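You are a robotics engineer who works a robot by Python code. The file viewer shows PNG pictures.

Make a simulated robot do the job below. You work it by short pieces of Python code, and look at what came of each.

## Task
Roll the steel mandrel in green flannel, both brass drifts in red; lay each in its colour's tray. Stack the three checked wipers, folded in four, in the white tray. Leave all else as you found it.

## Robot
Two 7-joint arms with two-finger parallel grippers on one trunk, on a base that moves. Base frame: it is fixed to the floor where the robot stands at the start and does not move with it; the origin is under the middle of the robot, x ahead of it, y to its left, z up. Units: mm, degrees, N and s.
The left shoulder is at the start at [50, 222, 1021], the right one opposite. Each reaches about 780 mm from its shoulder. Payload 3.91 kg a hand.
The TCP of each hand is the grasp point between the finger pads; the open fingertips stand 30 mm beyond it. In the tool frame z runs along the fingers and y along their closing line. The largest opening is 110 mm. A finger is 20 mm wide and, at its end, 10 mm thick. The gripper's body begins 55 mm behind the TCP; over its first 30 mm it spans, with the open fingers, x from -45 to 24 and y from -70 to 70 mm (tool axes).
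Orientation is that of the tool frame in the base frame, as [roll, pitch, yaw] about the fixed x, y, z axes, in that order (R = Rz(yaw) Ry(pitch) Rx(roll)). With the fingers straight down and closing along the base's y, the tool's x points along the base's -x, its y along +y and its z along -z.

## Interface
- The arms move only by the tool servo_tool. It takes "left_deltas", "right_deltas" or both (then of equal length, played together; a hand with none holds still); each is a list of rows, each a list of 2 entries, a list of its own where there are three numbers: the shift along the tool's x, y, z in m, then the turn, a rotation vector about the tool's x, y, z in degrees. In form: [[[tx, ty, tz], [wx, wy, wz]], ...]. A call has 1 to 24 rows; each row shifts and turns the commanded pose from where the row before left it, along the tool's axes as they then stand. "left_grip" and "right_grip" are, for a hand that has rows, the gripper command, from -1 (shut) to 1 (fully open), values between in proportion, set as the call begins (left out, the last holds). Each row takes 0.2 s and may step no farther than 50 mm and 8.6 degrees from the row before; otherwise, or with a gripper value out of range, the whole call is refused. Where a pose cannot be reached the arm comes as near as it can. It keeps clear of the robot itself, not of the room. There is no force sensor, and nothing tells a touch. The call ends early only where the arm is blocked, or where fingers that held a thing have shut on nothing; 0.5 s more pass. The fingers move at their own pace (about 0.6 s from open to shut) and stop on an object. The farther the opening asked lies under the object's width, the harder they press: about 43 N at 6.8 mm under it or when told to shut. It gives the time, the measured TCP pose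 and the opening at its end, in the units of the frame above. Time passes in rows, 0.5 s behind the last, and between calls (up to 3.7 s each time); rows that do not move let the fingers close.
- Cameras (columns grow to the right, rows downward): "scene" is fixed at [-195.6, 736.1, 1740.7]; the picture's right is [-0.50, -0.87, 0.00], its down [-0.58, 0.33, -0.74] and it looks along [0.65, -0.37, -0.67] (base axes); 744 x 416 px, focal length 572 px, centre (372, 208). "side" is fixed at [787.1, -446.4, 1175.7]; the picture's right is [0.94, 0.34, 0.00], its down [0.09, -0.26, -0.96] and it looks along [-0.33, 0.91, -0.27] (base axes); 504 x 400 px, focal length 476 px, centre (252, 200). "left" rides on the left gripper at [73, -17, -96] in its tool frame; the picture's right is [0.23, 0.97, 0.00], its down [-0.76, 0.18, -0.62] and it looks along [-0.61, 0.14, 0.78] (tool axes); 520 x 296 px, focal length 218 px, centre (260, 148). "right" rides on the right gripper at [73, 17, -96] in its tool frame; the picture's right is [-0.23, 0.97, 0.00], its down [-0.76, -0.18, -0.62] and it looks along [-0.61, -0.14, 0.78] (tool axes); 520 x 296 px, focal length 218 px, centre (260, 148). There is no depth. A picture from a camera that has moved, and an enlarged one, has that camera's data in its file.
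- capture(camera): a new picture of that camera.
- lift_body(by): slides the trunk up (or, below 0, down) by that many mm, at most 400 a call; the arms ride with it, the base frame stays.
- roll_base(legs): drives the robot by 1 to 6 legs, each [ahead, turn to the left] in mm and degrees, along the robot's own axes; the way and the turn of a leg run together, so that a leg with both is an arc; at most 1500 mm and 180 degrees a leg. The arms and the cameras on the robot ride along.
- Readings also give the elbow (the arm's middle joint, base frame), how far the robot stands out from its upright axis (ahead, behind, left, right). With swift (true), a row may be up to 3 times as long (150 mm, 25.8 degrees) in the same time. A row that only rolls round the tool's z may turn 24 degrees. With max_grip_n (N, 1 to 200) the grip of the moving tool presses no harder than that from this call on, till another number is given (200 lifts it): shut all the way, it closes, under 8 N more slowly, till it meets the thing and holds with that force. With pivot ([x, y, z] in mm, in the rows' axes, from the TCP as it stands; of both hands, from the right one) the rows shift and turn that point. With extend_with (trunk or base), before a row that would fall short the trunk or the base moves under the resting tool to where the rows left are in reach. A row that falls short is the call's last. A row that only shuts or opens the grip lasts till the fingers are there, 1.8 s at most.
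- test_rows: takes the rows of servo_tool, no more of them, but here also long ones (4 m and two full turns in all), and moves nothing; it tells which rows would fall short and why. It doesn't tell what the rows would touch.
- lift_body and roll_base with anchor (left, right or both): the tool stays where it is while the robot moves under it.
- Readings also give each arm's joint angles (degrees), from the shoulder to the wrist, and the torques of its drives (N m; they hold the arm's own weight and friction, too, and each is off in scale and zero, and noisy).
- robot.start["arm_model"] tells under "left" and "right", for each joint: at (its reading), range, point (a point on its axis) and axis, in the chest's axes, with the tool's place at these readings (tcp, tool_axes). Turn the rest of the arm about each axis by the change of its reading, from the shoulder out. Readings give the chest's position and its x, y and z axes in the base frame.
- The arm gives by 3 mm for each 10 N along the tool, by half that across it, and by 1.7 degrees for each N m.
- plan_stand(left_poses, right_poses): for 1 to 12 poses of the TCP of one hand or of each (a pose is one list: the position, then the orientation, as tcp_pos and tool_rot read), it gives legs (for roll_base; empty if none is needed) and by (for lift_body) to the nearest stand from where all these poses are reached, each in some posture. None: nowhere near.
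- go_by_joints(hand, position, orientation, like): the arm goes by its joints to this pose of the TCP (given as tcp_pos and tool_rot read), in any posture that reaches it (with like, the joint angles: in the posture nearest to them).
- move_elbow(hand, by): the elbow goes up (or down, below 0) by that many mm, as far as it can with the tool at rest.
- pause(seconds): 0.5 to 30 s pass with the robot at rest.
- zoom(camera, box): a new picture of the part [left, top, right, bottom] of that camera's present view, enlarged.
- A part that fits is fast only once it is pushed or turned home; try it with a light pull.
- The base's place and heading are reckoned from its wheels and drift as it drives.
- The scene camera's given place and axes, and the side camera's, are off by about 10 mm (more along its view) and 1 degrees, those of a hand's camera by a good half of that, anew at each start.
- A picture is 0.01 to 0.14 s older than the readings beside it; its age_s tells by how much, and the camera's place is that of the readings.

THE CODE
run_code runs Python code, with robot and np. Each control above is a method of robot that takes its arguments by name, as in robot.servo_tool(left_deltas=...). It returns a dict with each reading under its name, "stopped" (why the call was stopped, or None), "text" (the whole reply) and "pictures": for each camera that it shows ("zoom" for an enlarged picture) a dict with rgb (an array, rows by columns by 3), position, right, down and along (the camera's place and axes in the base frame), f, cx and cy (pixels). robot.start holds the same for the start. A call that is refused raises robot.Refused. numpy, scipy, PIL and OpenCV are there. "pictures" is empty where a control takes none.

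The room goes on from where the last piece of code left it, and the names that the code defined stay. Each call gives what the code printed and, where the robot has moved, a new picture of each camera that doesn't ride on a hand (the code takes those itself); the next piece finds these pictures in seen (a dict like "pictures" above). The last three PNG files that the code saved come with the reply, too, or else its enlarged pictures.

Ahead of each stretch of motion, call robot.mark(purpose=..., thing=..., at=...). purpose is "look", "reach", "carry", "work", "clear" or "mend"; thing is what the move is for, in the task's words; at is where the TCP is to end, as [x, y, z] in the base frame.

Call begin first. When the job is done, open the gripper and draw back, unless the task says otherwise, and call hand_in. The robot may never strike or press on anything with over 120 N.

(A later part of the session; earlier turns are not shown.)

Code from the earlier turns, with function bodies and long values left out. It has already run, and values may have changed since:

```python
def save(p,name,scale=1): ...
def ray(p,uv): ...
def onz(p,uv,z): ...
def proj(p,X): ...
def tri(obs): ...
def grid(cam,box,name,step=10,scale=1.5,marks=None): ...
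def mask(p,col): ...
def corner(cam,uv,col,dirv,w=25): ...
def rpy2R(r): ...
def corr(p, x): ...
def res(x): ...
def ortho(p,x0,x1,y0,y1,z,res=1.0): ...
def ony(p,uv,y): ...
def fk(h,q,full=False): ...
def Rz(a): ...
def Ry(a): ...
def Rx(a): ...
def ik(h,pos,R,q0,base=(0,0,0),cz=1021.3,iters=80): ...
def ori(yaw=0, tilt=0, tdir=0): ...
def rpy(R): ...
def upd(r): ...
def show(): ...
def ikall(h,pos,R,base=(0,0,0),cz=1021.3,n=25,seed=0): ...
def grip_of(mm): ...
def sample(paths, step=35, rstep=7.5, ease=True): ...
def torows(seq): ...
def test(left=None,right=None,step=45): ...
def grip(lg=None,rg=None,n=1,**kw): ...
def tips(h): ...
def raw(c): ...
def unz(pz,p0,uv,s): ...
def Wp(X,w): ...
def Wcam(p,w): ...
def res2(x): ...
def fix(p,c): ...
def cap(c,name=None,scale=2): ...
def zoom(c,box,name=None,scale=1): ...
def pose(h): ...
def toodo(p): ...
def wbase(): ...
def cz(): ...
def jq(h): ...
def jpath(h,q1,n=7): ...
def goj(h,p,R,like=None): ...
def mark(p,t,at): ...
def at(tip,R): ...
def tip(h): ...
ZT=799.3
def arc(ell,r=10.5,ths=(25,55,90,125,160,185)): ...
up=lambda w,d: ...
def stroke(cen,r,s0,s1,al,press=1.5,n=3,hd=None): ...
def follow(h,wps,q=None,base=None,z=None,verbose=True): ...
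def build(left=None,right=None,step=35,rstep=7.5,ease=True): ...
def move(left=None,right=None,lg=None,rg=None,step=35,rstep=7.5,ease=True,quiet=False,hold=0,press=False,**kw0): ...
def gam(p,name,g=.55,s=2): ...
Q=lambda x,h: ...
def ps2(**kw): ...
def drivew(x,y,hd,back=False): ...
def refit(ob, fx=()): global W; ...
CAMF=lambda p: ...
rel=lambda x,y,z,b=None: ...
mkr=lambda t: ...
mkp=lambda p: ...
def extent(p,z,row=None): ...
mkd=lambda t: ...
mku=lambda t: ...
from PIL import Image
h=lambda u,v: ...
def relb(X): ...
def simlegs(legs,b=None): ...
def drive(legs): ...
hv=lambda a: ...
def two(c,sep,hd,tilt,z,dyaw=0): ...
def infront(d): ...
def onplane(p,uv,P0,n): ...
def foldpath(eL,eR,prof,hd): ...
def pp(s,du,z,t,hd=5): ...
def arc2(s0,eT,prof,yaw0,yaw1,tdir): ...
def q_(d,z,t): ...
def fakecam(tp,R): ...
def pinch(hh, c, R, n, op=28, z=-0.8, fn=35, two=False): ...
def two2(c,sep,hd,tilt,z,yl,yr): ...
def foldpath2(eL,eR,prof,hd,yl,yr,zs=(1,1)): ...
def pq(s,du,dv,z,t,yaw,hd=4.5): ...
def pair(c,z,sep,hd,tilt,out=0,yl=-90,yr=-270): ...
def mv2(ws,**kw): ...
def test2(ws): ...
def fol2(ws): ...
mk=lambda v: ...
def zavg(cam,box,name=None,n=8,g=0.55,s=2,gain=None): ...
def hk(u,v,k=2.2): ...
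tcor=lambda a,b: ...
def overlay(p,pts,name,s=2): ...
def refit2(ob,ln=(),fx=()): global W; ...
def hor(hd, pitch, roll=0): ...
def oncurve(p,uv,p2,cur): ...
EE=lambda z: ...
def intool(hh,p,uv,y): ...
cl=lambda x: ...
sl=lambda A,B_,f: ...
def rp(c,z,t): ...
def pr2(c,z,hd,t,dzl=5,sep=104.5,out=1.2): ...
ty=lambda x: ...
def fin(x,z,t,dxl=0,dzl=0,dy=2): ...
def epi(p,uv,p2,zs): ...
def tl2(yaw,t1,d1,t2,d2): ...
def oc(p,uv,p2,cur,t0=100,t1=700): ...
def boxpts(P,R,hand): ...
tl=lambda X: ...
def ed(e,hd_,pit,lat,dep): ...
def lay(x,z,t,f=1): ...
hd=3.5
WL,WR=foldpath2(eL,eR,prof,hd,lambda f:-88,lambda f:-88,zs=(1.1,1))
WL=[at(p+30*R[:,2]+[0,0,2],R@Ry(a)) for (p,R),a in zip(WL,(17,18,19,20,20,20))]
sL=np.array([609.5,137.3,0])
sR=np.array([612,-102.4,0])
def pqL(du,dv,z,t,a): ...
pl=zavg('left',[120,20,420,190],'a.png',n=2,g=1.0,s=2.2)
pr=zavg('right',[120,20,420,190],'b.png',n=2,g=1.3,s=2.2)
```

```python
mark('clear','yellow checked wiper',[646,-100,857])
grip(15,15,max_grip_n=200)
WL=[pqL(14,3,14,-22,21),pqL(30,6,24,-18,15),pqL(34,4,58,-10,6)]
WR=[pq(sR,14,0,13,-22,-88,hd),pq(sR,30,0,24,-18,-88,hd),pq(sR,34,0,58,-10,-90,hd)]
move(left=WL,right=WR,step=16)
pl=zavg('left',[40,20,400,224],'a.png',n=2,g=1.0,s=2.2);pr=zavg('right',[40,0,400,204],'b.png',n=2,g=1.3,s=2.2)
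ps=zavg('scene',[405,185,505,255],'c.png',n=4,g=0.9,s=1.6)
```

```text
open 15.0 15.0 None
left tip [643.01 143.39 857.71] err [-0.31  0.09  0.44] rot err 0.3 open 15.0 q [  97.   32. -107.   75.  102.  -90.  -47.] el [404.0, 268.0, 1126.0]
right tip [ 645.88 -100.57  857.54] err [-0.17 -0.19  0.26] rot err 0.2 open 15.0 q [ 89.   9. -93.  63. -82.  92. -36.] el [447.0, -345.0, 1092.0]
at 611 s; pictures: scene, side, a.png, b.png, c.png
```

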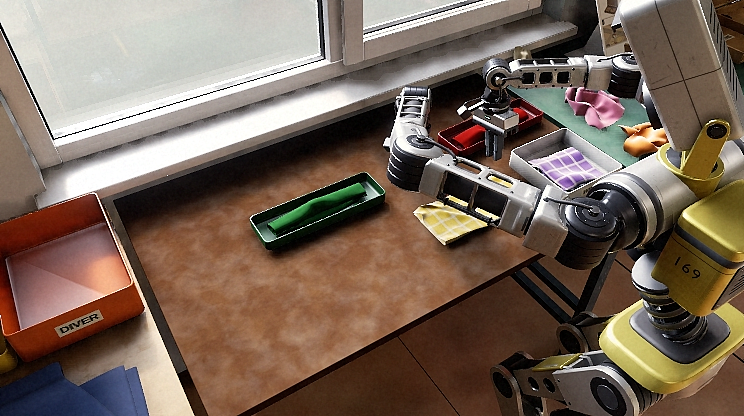

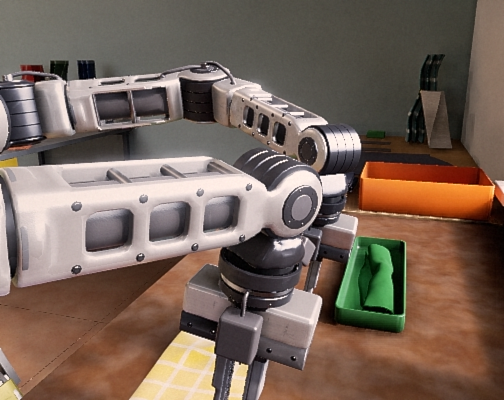

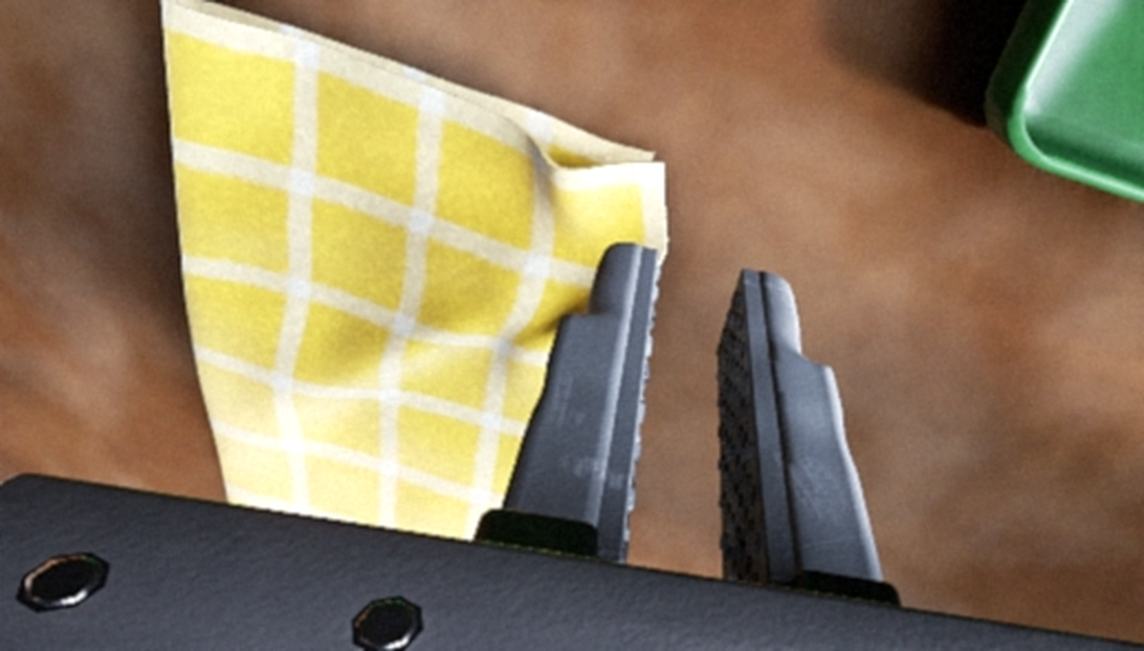

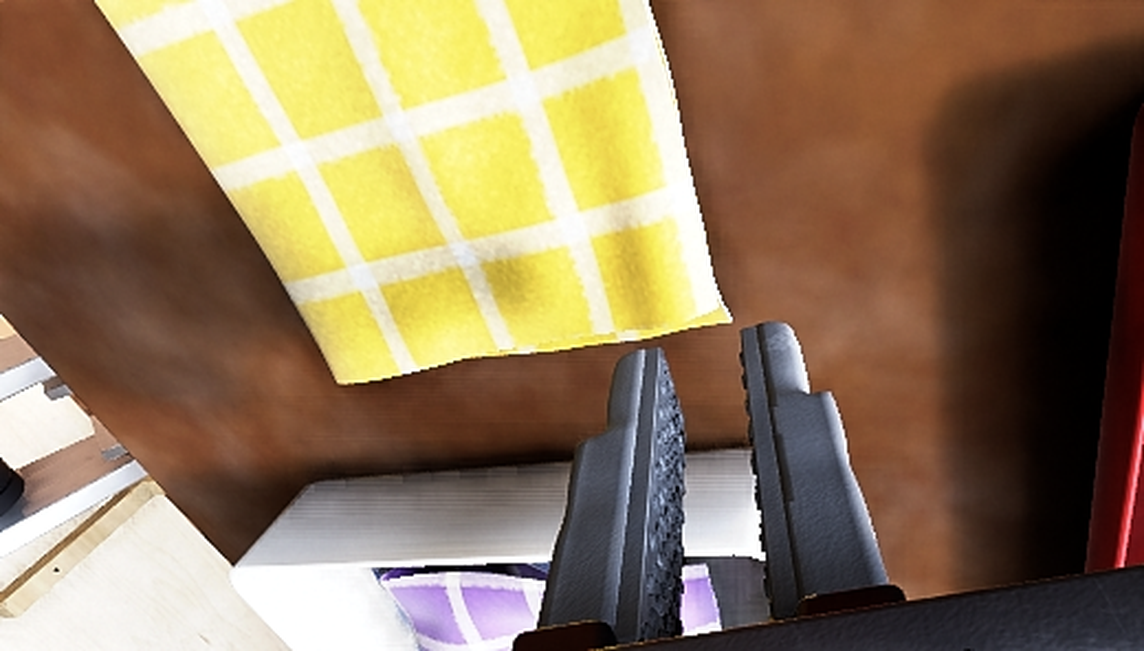

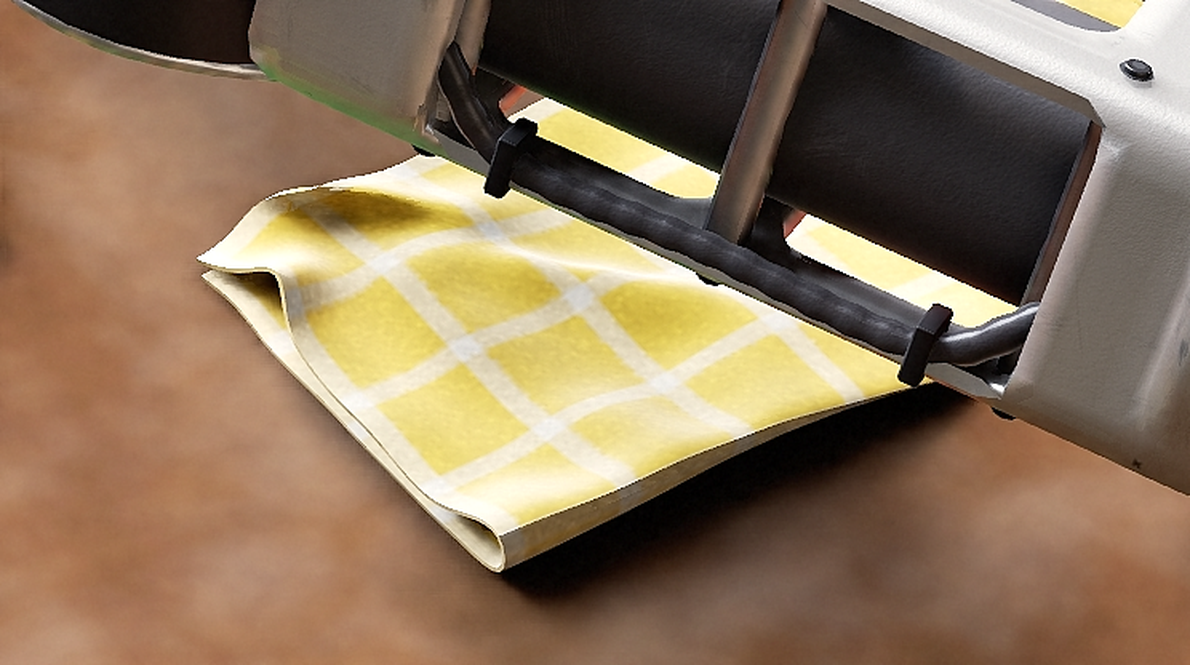

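```python
pl=cap('left','a.png',2.2);pr=cap('right','b.png',2.2)
O=None
```

```text
at 611 s; pictures: a.png, b.png
```

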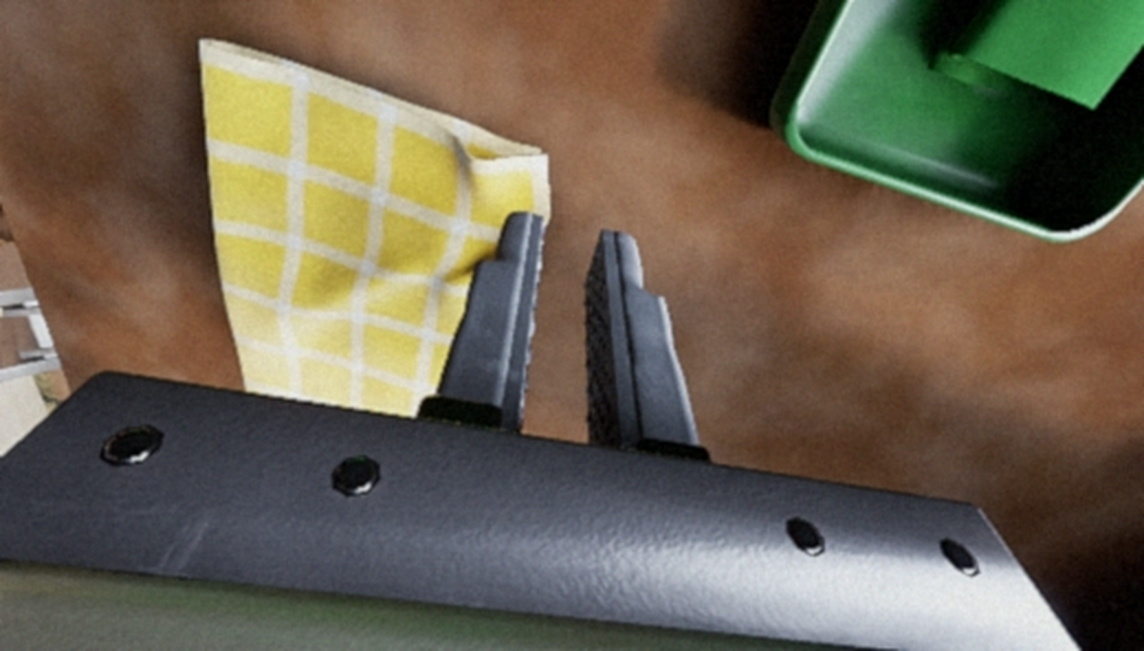

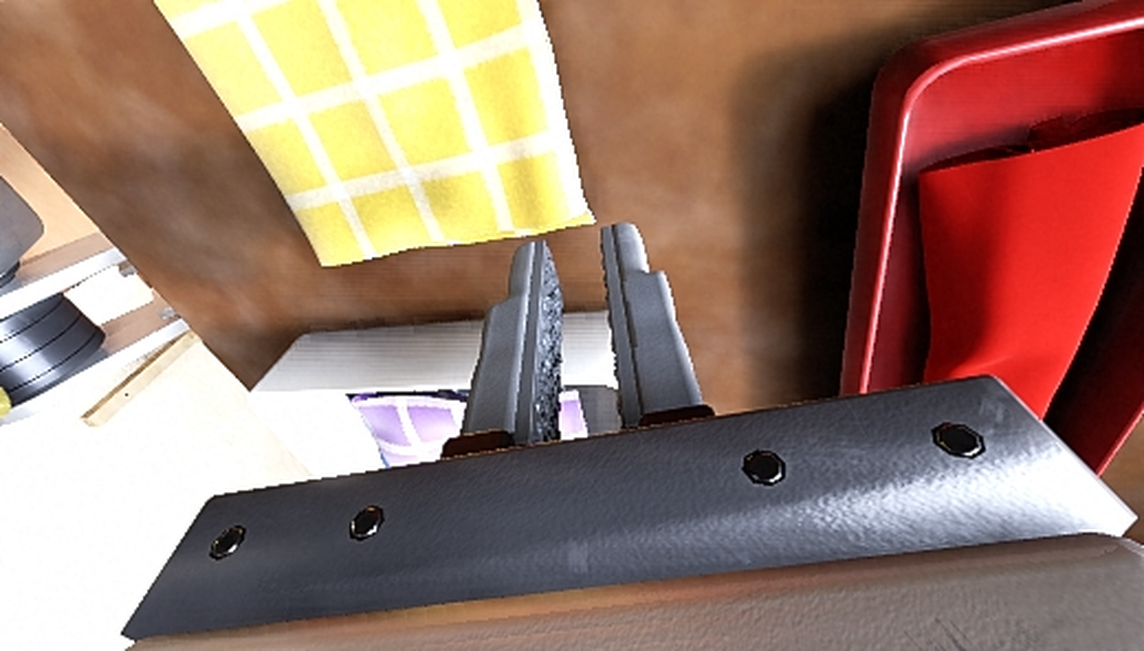

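```python
A=ortho(pl,460,670,-140,180,ZT+6,.4);B=ortho(pr,460,670,-140,180,ZT+6,.4)
im=Image.new('RGB',(A.width,A.height*2));im.paste(A,(0,0));im.paste(B,(0,A.height));im.save('a.png')
```

```text
at 611 s; pictures: a.png
```

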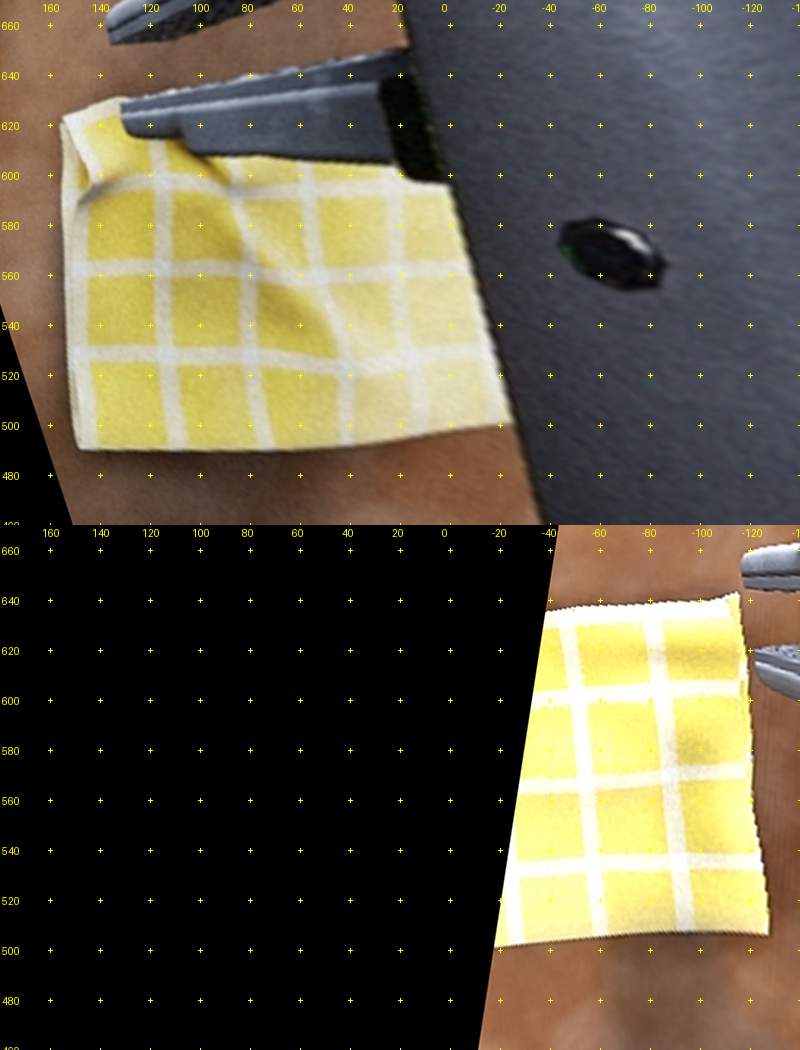

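```python
he=93;ce=np.array([563.2,16.2]);S2=103.5;OUT=2.2
a1,b1=pair(ce,34,S2,he,0,OUT)
tA=a1[0]+30*a1[1][:,2];tB=b1[0]+30*b1[1][:,2];print(tA,tB)
RL0=pose('left')[1];RR0=pose('right')[1]
WL=[at(p,sl(RL0,a1[1],f)) for p,f in zip([(606,128,866),(560,95,868),(522,55,862),(509,24,848),tA],(.2,.48,.76,.95,1))]
WR=[at(p,sl(RR0,b1[1],f)) for p,f in zip([(646,-92,865),(641,-66,868),(632,-26,862),(621,8,848),tB],(.22,.52,.8,.96,1))]
def boxpts2(P,R,hand):
    pts=[[x,y,z] for x in(-24,0,24) for y in(-70,-35,0,35,70) for z in(-55,-85,-110)]
    pts+=[[-45,y,z] for y in(-20,0,20) for z in(-60,-85,-100)]
    cy=-17 if hand=='left' else 17
    pts+=[[73+a,cy+b,-96+c_] for a in(-20,20) for b in(-20,20) for c_ in(-25,10)]
    pts+=[[45*np.cos(t),45*np.sin(t),z] for t in np.linspace(0,6.28,13) for z in(-130,-160,-190)]
    return P+np.array(pts)@R.T
sq=build(WL,WR,24,7.5,True)
print([round(np.linalg.norm(boxpts2(*a,'left')[:,None]-boxpts2(*b,'right')[None],axis=2).min()) for a,b in zip(sq['left'],sq['right'])])
follow('left',WL);follow('right',WR)
a2,b2=pair(ce,0.6,S2,he,0,OUT);a3,b3=pr2(ce,60,he,0,sep=100.5,out=2.6)
test(left=WL+[a2,a3],right=WR+[b2,b3])
```

```text
[511.52  13.49 833.3 ] [614.88  18.91 833.3 ]
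[91, 89, 88, 93, 100, 89, 71, 57, 49, 34, 27, 29, 29, 26, 20]
   [611. 127. 896.] [  99.   38. -107.   89.  102.  -87.  -22.] 0.1 [ 429.  308. 1134.]
   [563.  95. 898.] [ 101.   42. -107.  105.  100.  -82.   15.] 0.3 [ 414.  324. 1140.]
   [523.  55. 892.] [ 102.   41. -108.  117.   95.  -77.   53.] 0.0 [ 419.  318. 1144.]
   [508.  24. 878.] [ 101.   35. -109.  120.   90.  -75.   79.] 0.2 [ 437.  296. 1142.]
   [510.  13. 863.] [  99.   33. -109.  119.   87.  -73.   86.] 0.0 [ 445.  284. 1134.]
   [650. -92. 895.] [ 90.   9. -93.  65. -82.  91. -15.] 0.1 [ 510. -329. 1097.]
   [644. -67. 898.] [ 90.   6. -93.  66. -82.  89.  15.] 0.1 [ 511. -315. 1101.]
   [634. -26. 892.] [ 90.  -0. -95.  63. -84.  87.  44.] 0.1 [ 509. -282. 1101.]
   [622.   8. 878.] [ 89.  -6. -96.  59. -85.  85.  61.] 0.1 [ 503. -250. 1094.]
   [616.  19. 863.] [ 88.  -9. -97.  58. -87.  84.  65.] 0.0 [ 500. -240. 1086.]
every row is in reach
at 611 s; pictures: scene, side
```

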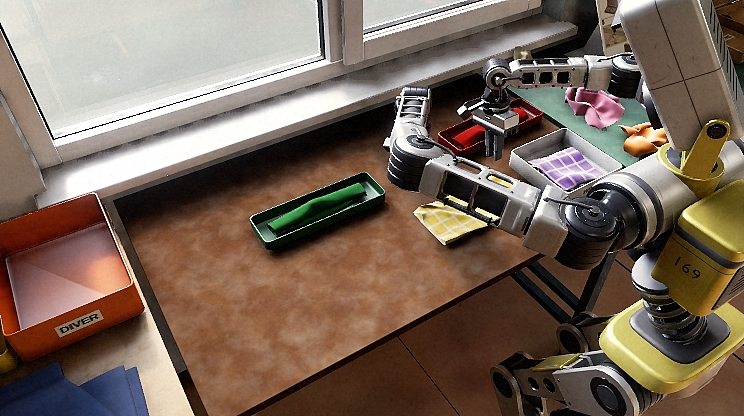

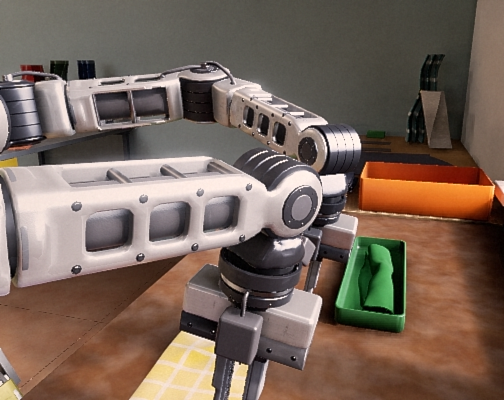

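```python
mark('reach','yellow checked wiper',[tB[0],tB[1],ZT+1])
move(left=WL,right=WR,lg=33,rg=56,step=24,rstep=7.5)
pl=cap('left','a.png',2.2);pr=cap('right','b.png',2.2)
A=ortho(pl,460,670,-140,180,ZT+6,.4);B=ortho(pr,460,670,-140,180,ZT+6,.4)
im=Image.new('RGB',(A.width,A.height*2));im.paste(A,(0,0));im.paste(B,(0,A.height));im.save('c.png')
```

```text
left tip [511.51  13.34 832.32] err [ 0.05 -0.26 -0.98] rot err 0.2 open 33.0 q [ 100.   32. -111.  118.   88.  -72.   86.] el [403.0, 267.0, 1139.0]
right tip [614.69  18.67 834.22] err [-0.13 -0.39  0.92] rot err 0.3 open 56.1 q [ 88.  -8. -98.  58. -85.  83.  65.] el [440.0, -257.0, 1090.0]
at 615 s; pictures: scene, side, a.png, b.png, c.png
```

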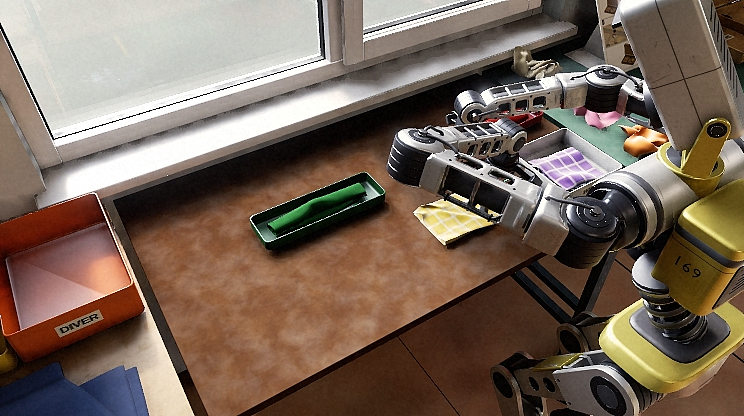

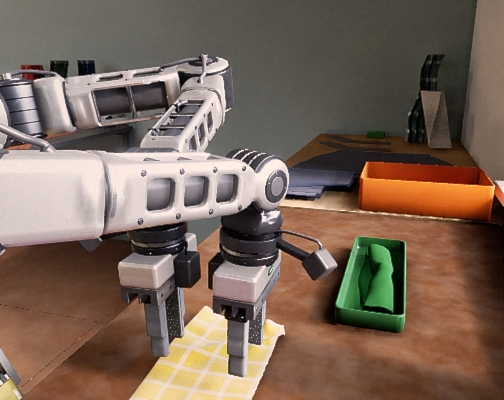

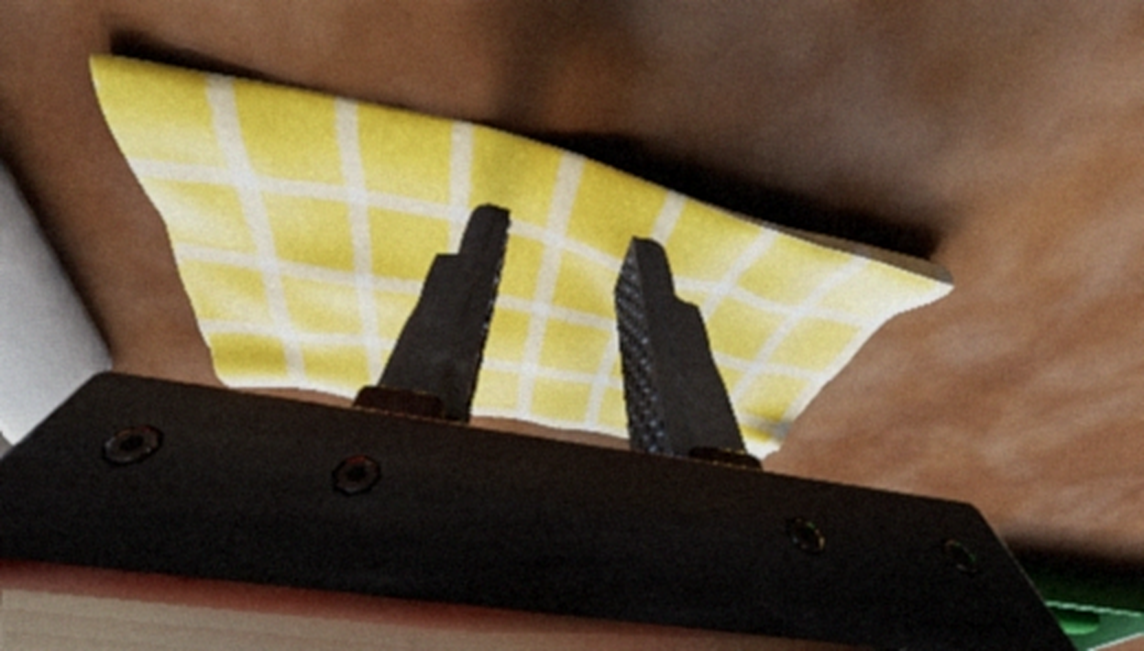

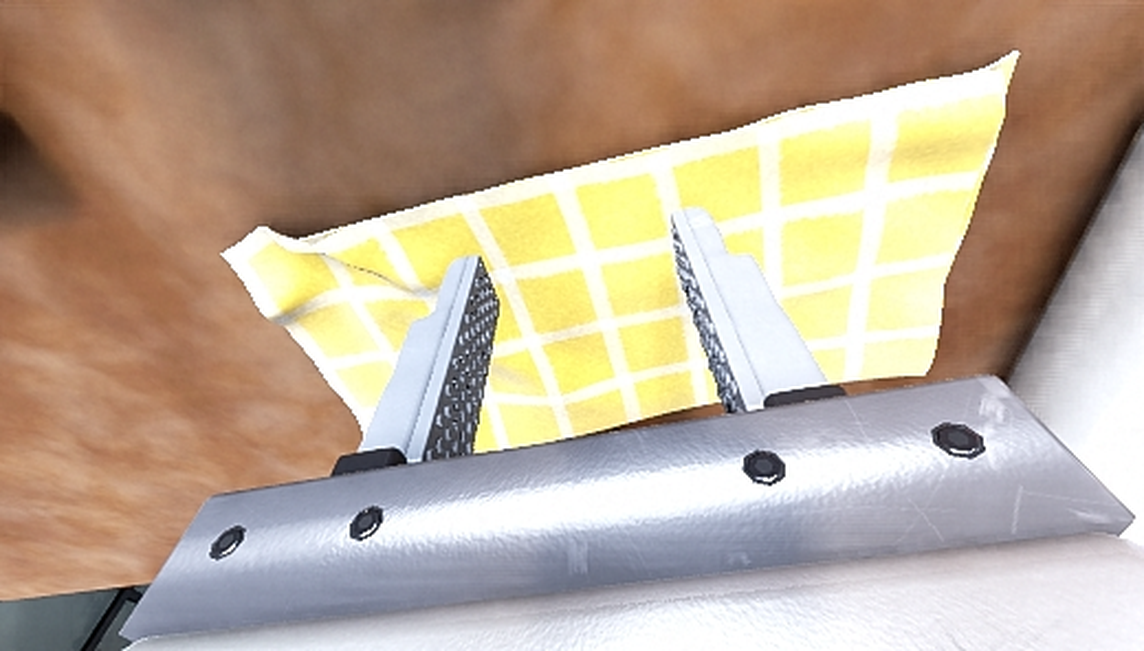

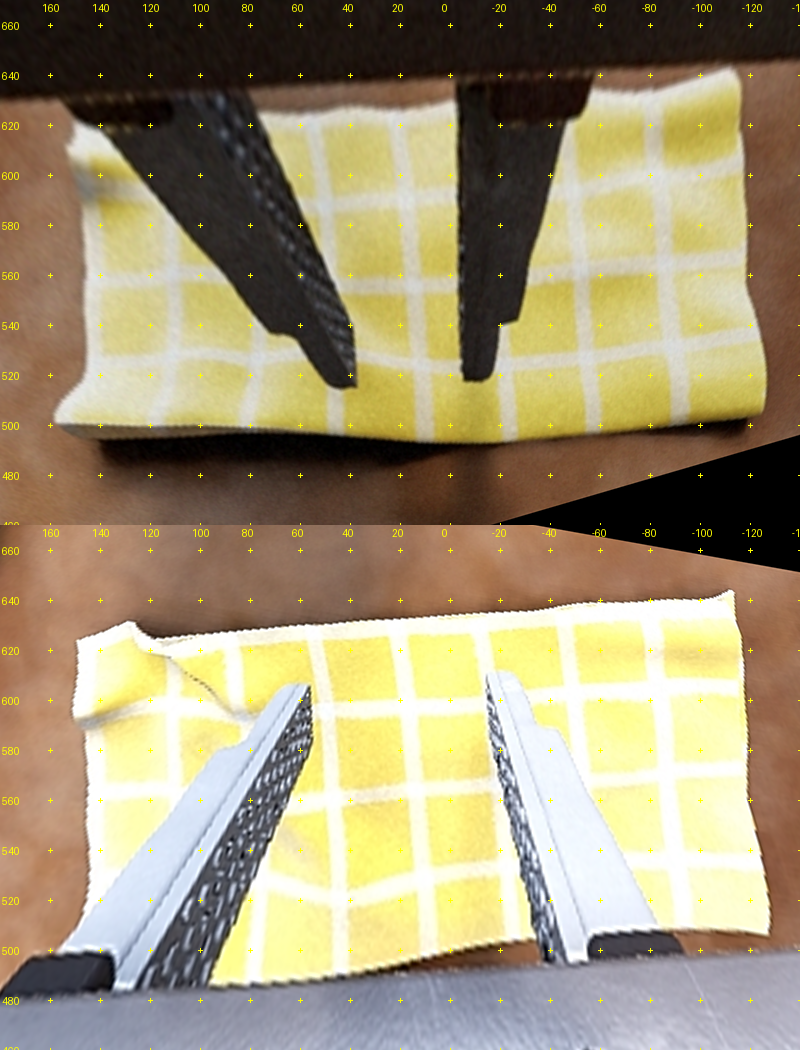

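```python
he=93.4;ce=np.array([563.0,17.0]);S2=104.5;OUT=2
PP=lambda z:pair(ce,z,S2,he,0,OUT)
move(left=[PP(12)[0],PP(0.6)[0]],right=[PP(24)[1],PP(20)[1]],step=14,press=True)
move(left=[PP(0.6)[0]],lg=0,press=True,ease=False,hold=5,max_grip_n=35)
pl=zavg('left',[130,20,400,174],'a.png',n=2,g=0.8,s=2.2);pr=zavg('right',[100,20,460,224],'b.png',n=2,g=1.3,s=2.2)
pd=zavg('side',[110,290,310,400],'c.png',n=2,g=1.3,s=2.2,gain=1)
```

```text
left tip [510.7   13.66 802.02] err [-0.19 -0.29  2.12] rot err 0.2 open 33.0 q [  97.   31. -114.  117.   84.  -69.   87.] el [407.0, 262.0, 1126.0]
right tip [615.24  20.33 819.42] err [0.03 0.23 0.12] rot err 0.3 open 56.1 q [ 87.  -9. -99.  57. -86.  82.  65.] el [439.0, -253.0, 1082.0]
left tip [511.12  13.28 802.02] err [ 0.12 -0.58  2.12] rot err 0.3 open 3.3 q [  97.   31. -114.  117.   84.  -69.   87.] el [407.0, 263.0, 1125.0]
at 618 s; pictures: scene, side, a.png, b.png, c.png
```

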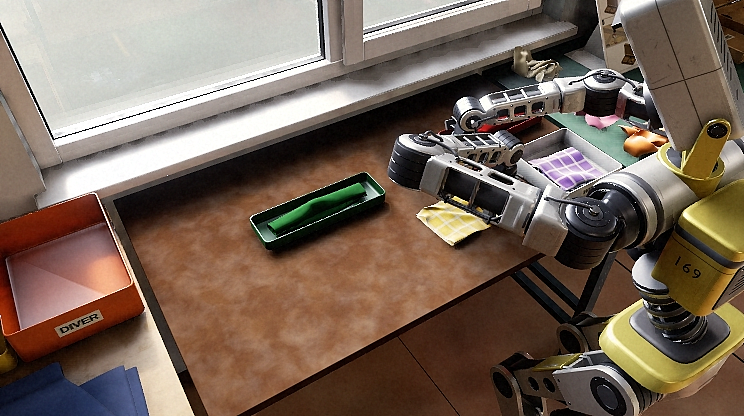

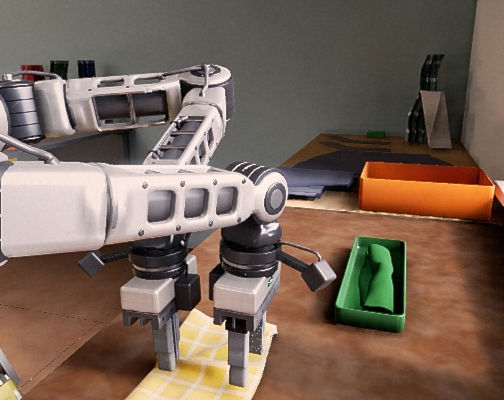

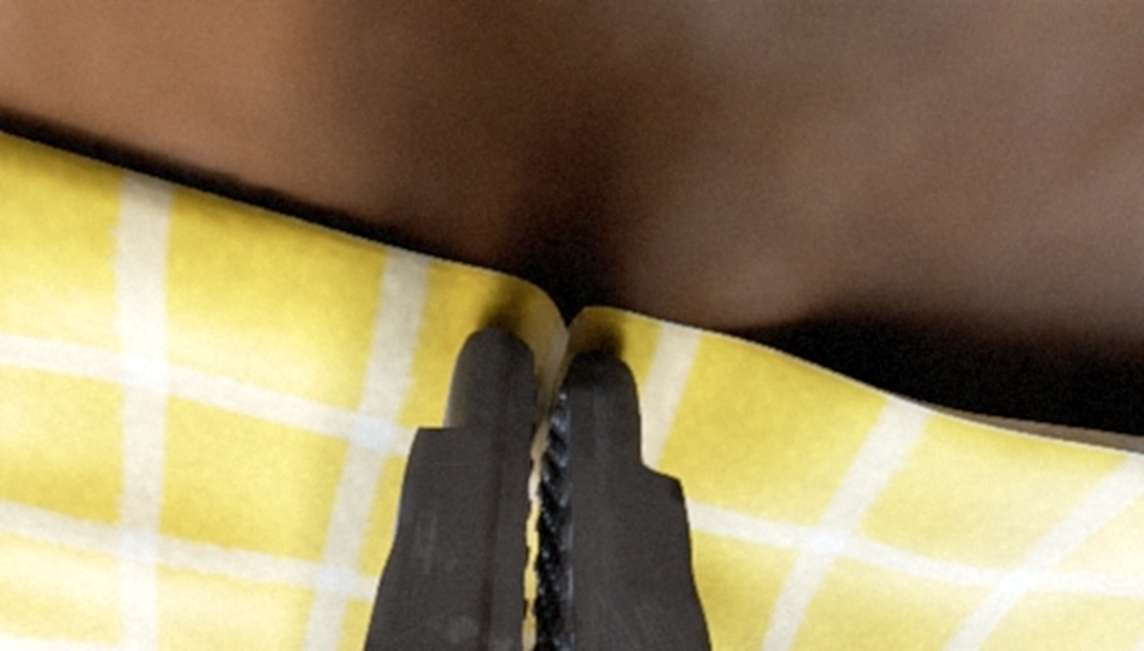

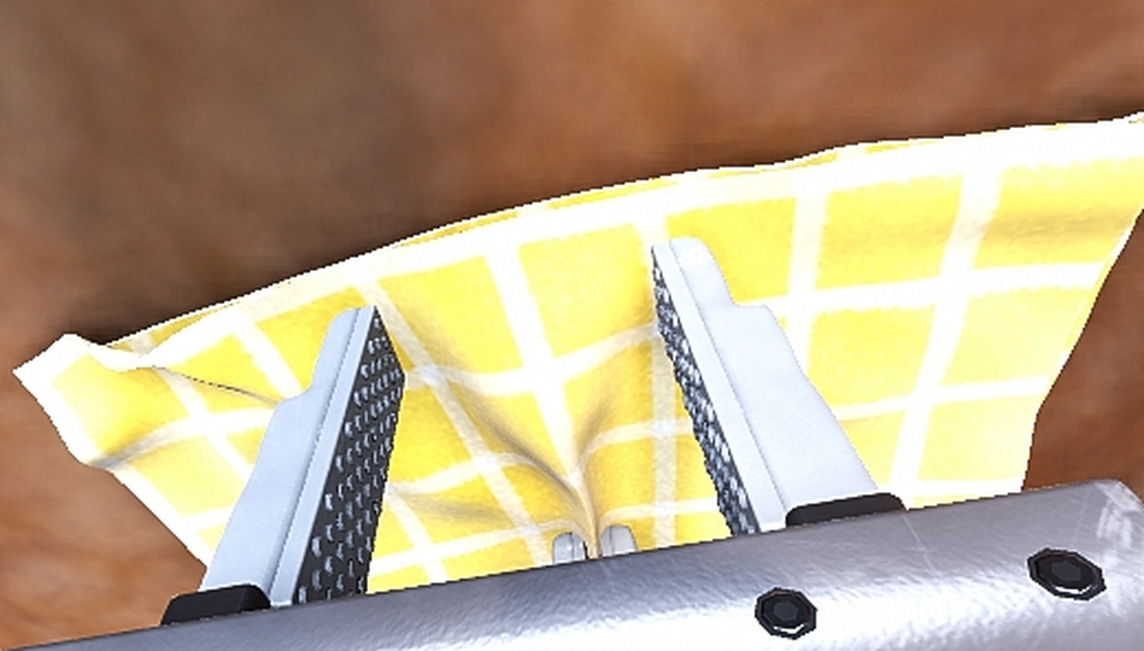

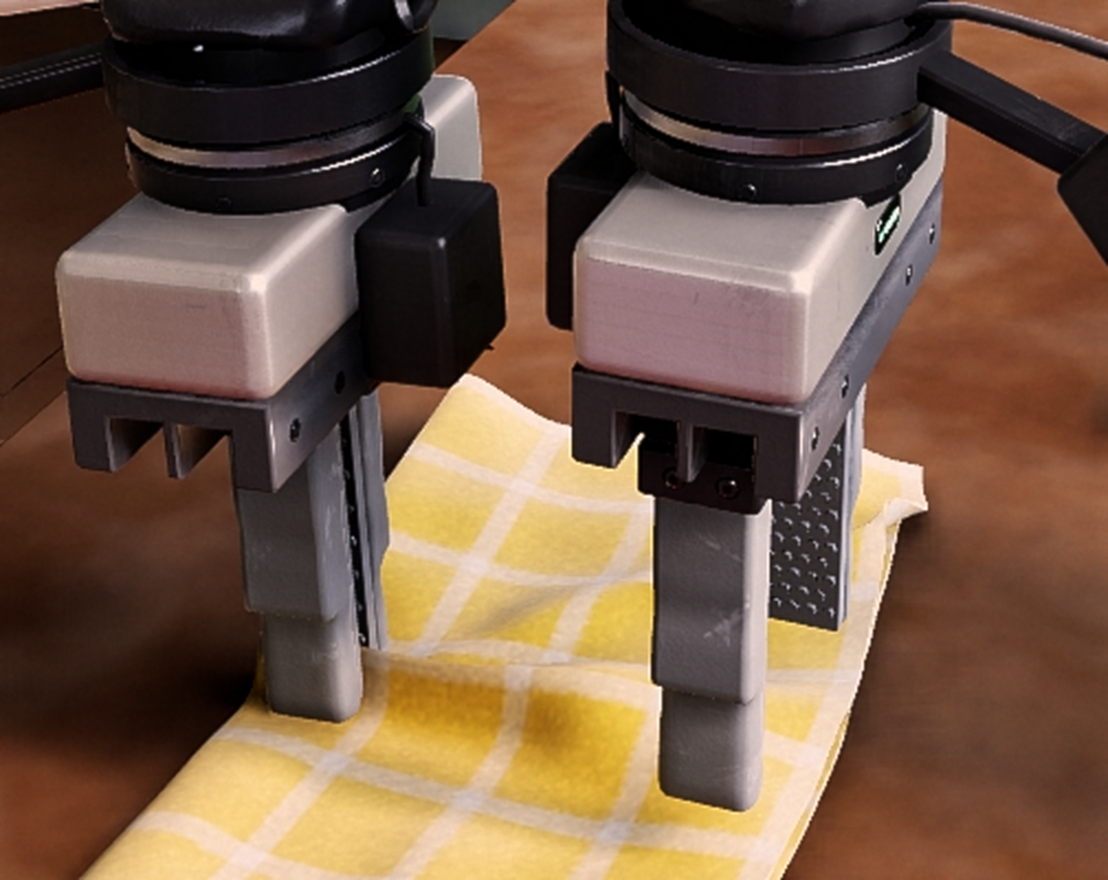

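```python
print([onz(pr,hk(*x),ZT+6).round(1) for x in [(497,250),(530,365),(500,220),(650,215),(370,285)]])
move(left=[PP(12)[0]],step=10)
pr=zavg('right',[100,20,460,224],'b.png',n=2,g=1.3,s=2.2)
pd=zavg('side',[110,290,310,400],'c.png',n=2,g=1.3,s=2.2,gain=1)
B=ortho(pr,540,670,-60,100,ZT+6,.2);B.save('a.png')
```

```text
[array([624.5,  22.6, 805.3]), array([592.5,  20.3, 805.3]), array([631.3,  20.7, 805.3]), array([626.7, -10.6, 805.3]), array([621.2,  52.4, 805.3])]
left tip [510.65  13.86 811.42] err [-0.3   0.    0.12] rot err 0.2 open 3.3 q [  98.   32. -113.  118.   85.  -70.   87.] el [405.0, 265.0, 1130.0]
at 619 s; pictures: scene, side, b.png, c.png, a.png
```

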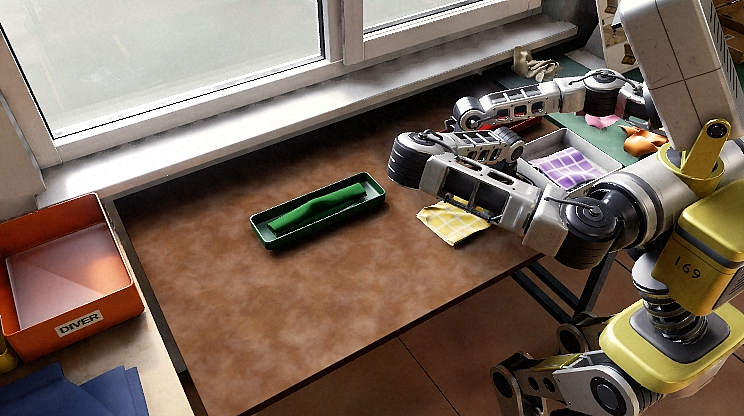

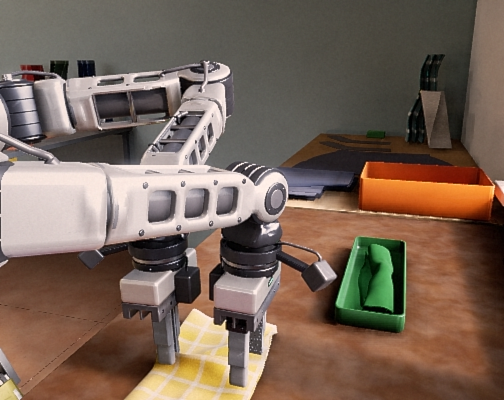

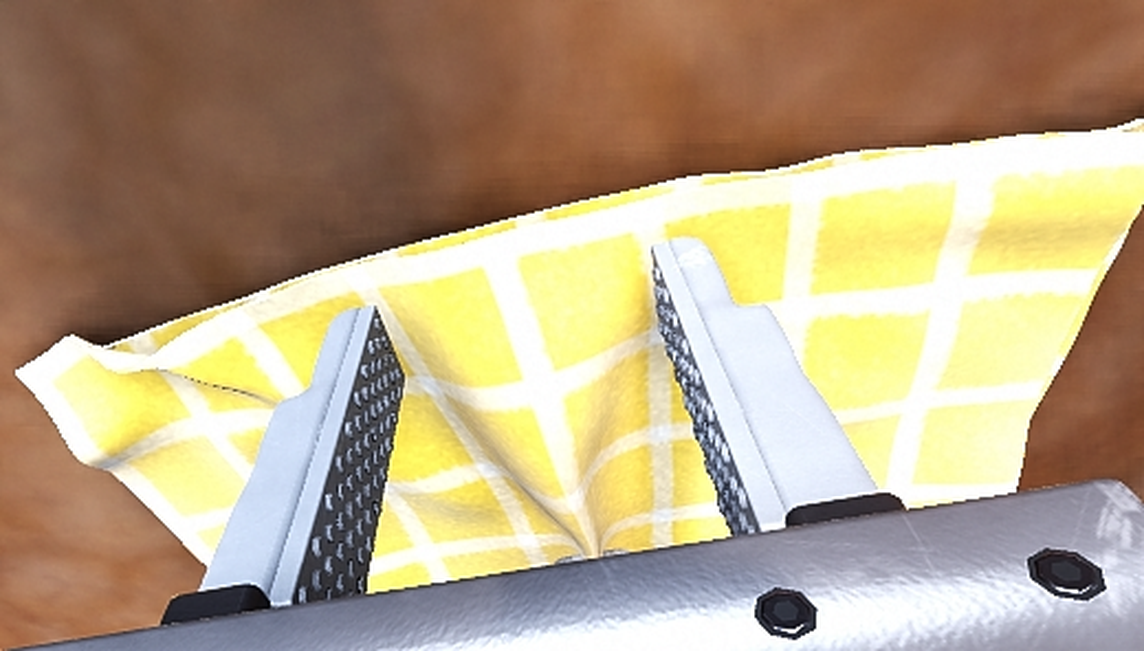

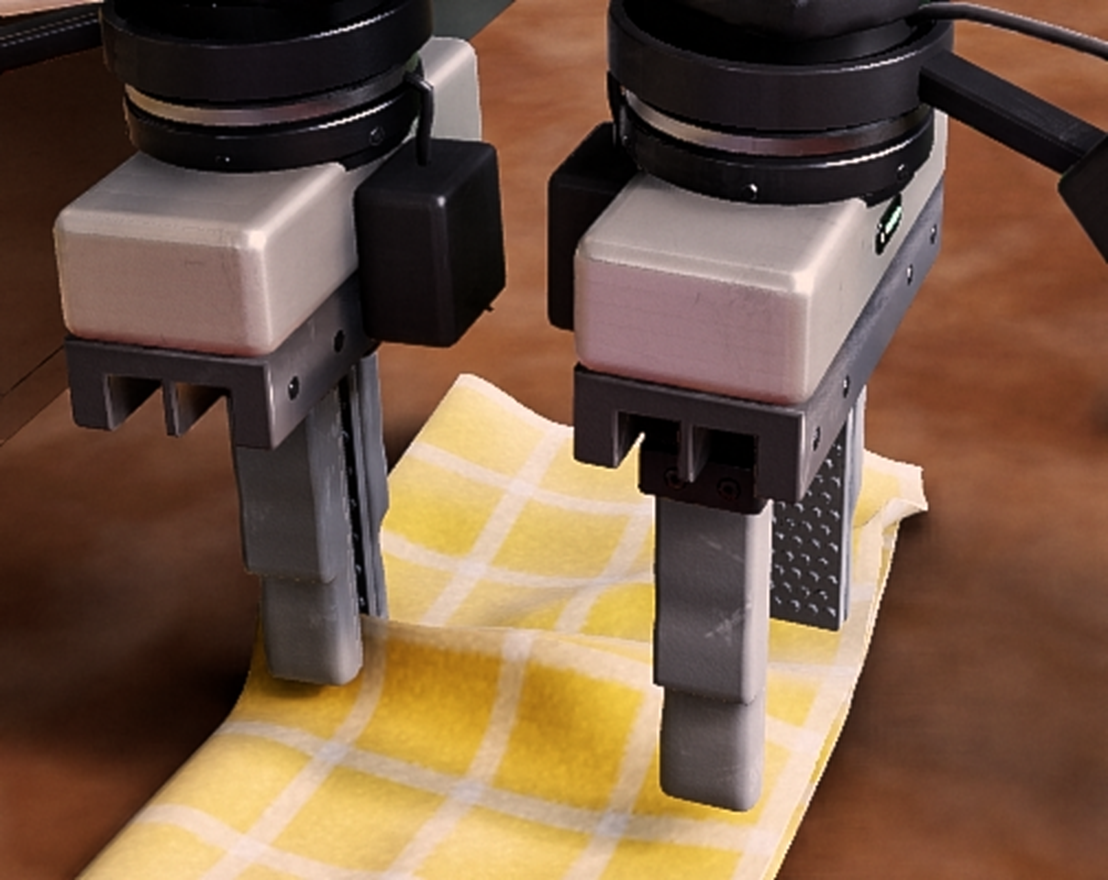

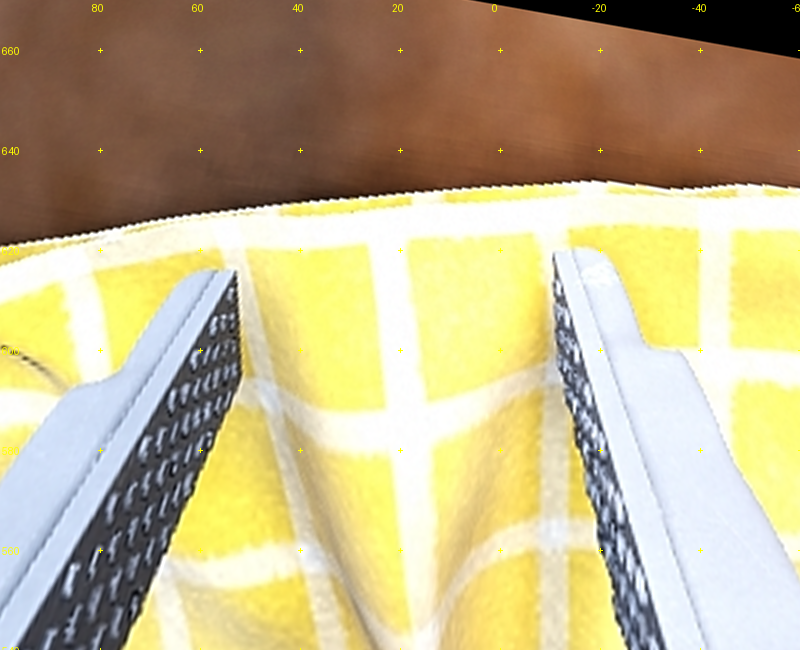

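```python
def RP(z):
    p,R=PP(z)[1];return (p+[0,1.3,0],R)
move(right=[RP(8),RP(0.6)],step=12,press=True)
move(right=[RP(0.6)],rg=36,press=True,ease=False,hold=1,max_grip_n=35,quiet=True)
move(right=[RP(0.6)],rg=22,press=True,ease=False,hold=1)
pr=zavg('right',[170,40,370,154],'b.png',n=2,g=1.5,s=2.2)
pd=zavg('side',[170,320,290,400],'c.png',n=2,g=1.3,s=2.2,gain=1)
```

```text
right tip [614.84  21.77 802.51] err [-0.42  0.31  2.62] rot err 0.3 open 56.1 q [  85.  -10. -100.   55.  -87.   80.   64.] el [437.0, -249.0, 1073.0]
right tip [615.04  22.17 802.51] err [-0.33  0.82  2.62] rot err 0.4 open 20.2 q [  85.  -10. -100.   55.  -87.   80.   64.] el [437.0, -248.0, 1073.0]
at 622 s; pictures: scene, side, b.png, c.png
```

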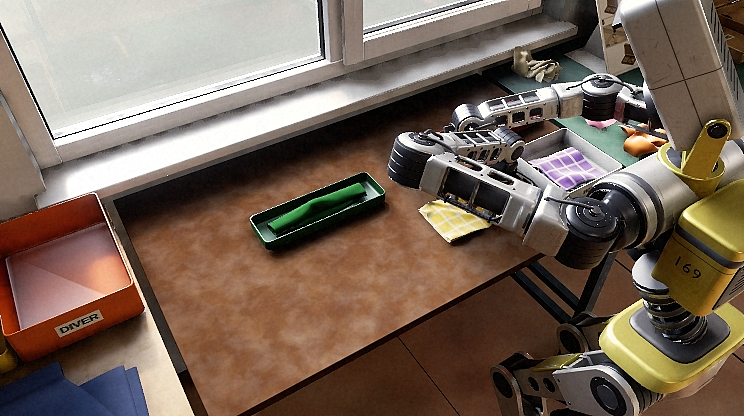

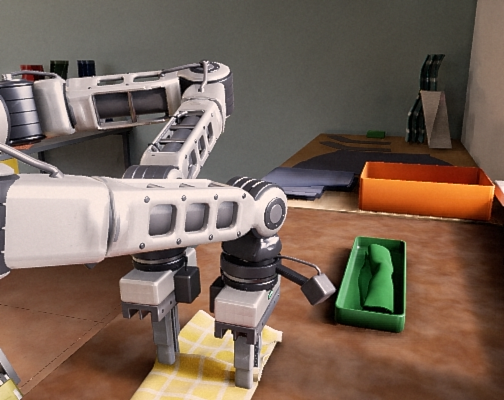

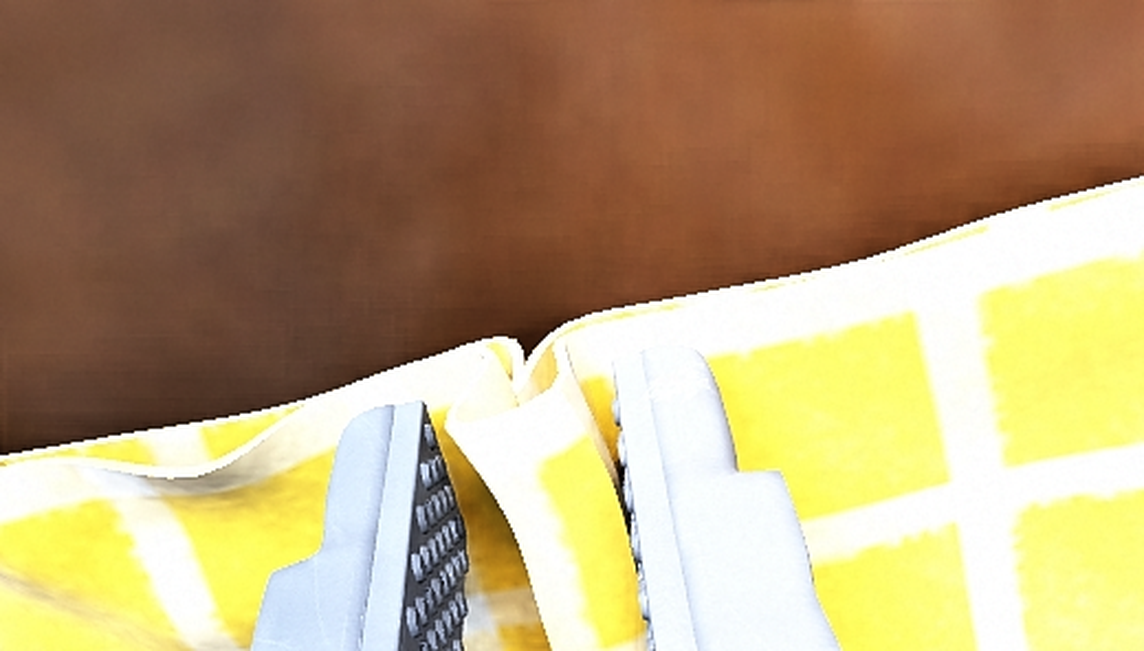

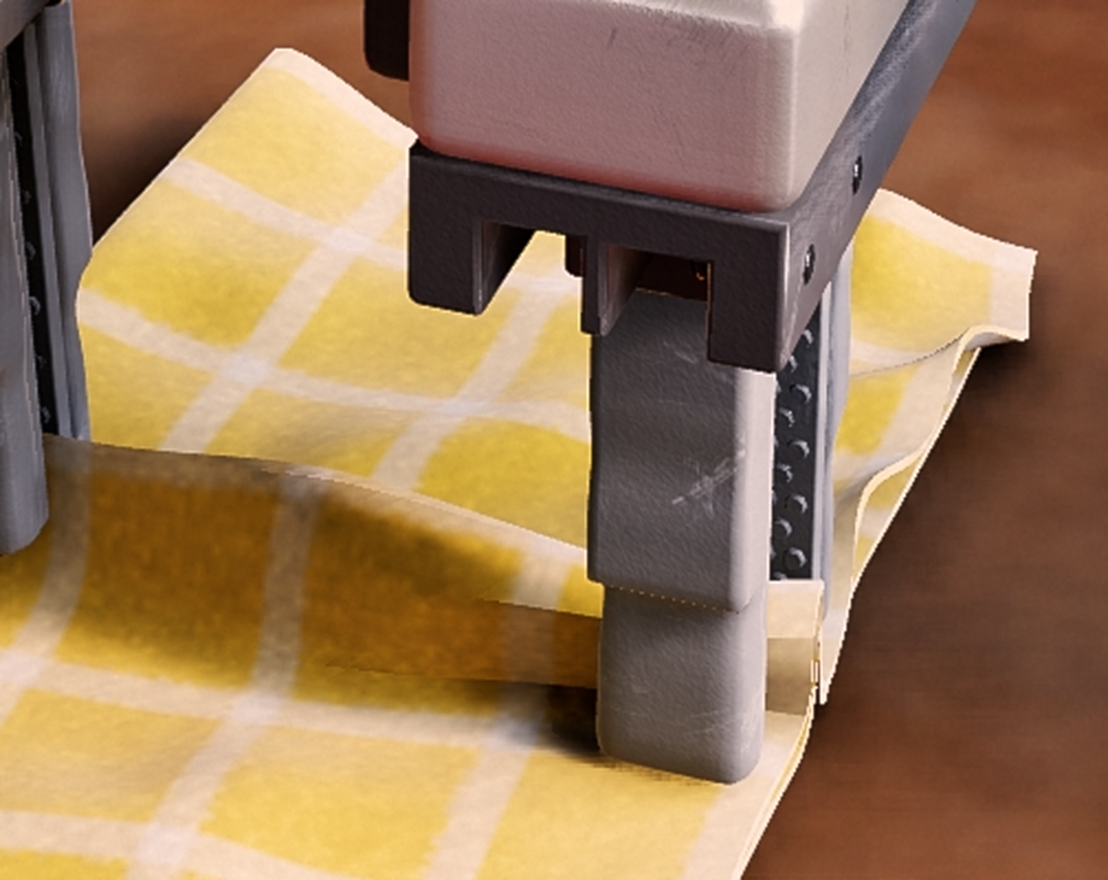

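```python
move(right=[RP(6.5)],step=10,quiet=True)
grip(rg=0,max_grip_n=35)
pr=zavg('right',[170,40,370,154],'b.png',n=2,g=1.5,s=2.2)
pd=zavg('side',[170,320,290,400],'c.png',n=2,g=1.3,s=2.2,gain=1)
```

```text
open 3.3 3.7 None
at 624 s; pictures: scene, side, b.png, c.png
```

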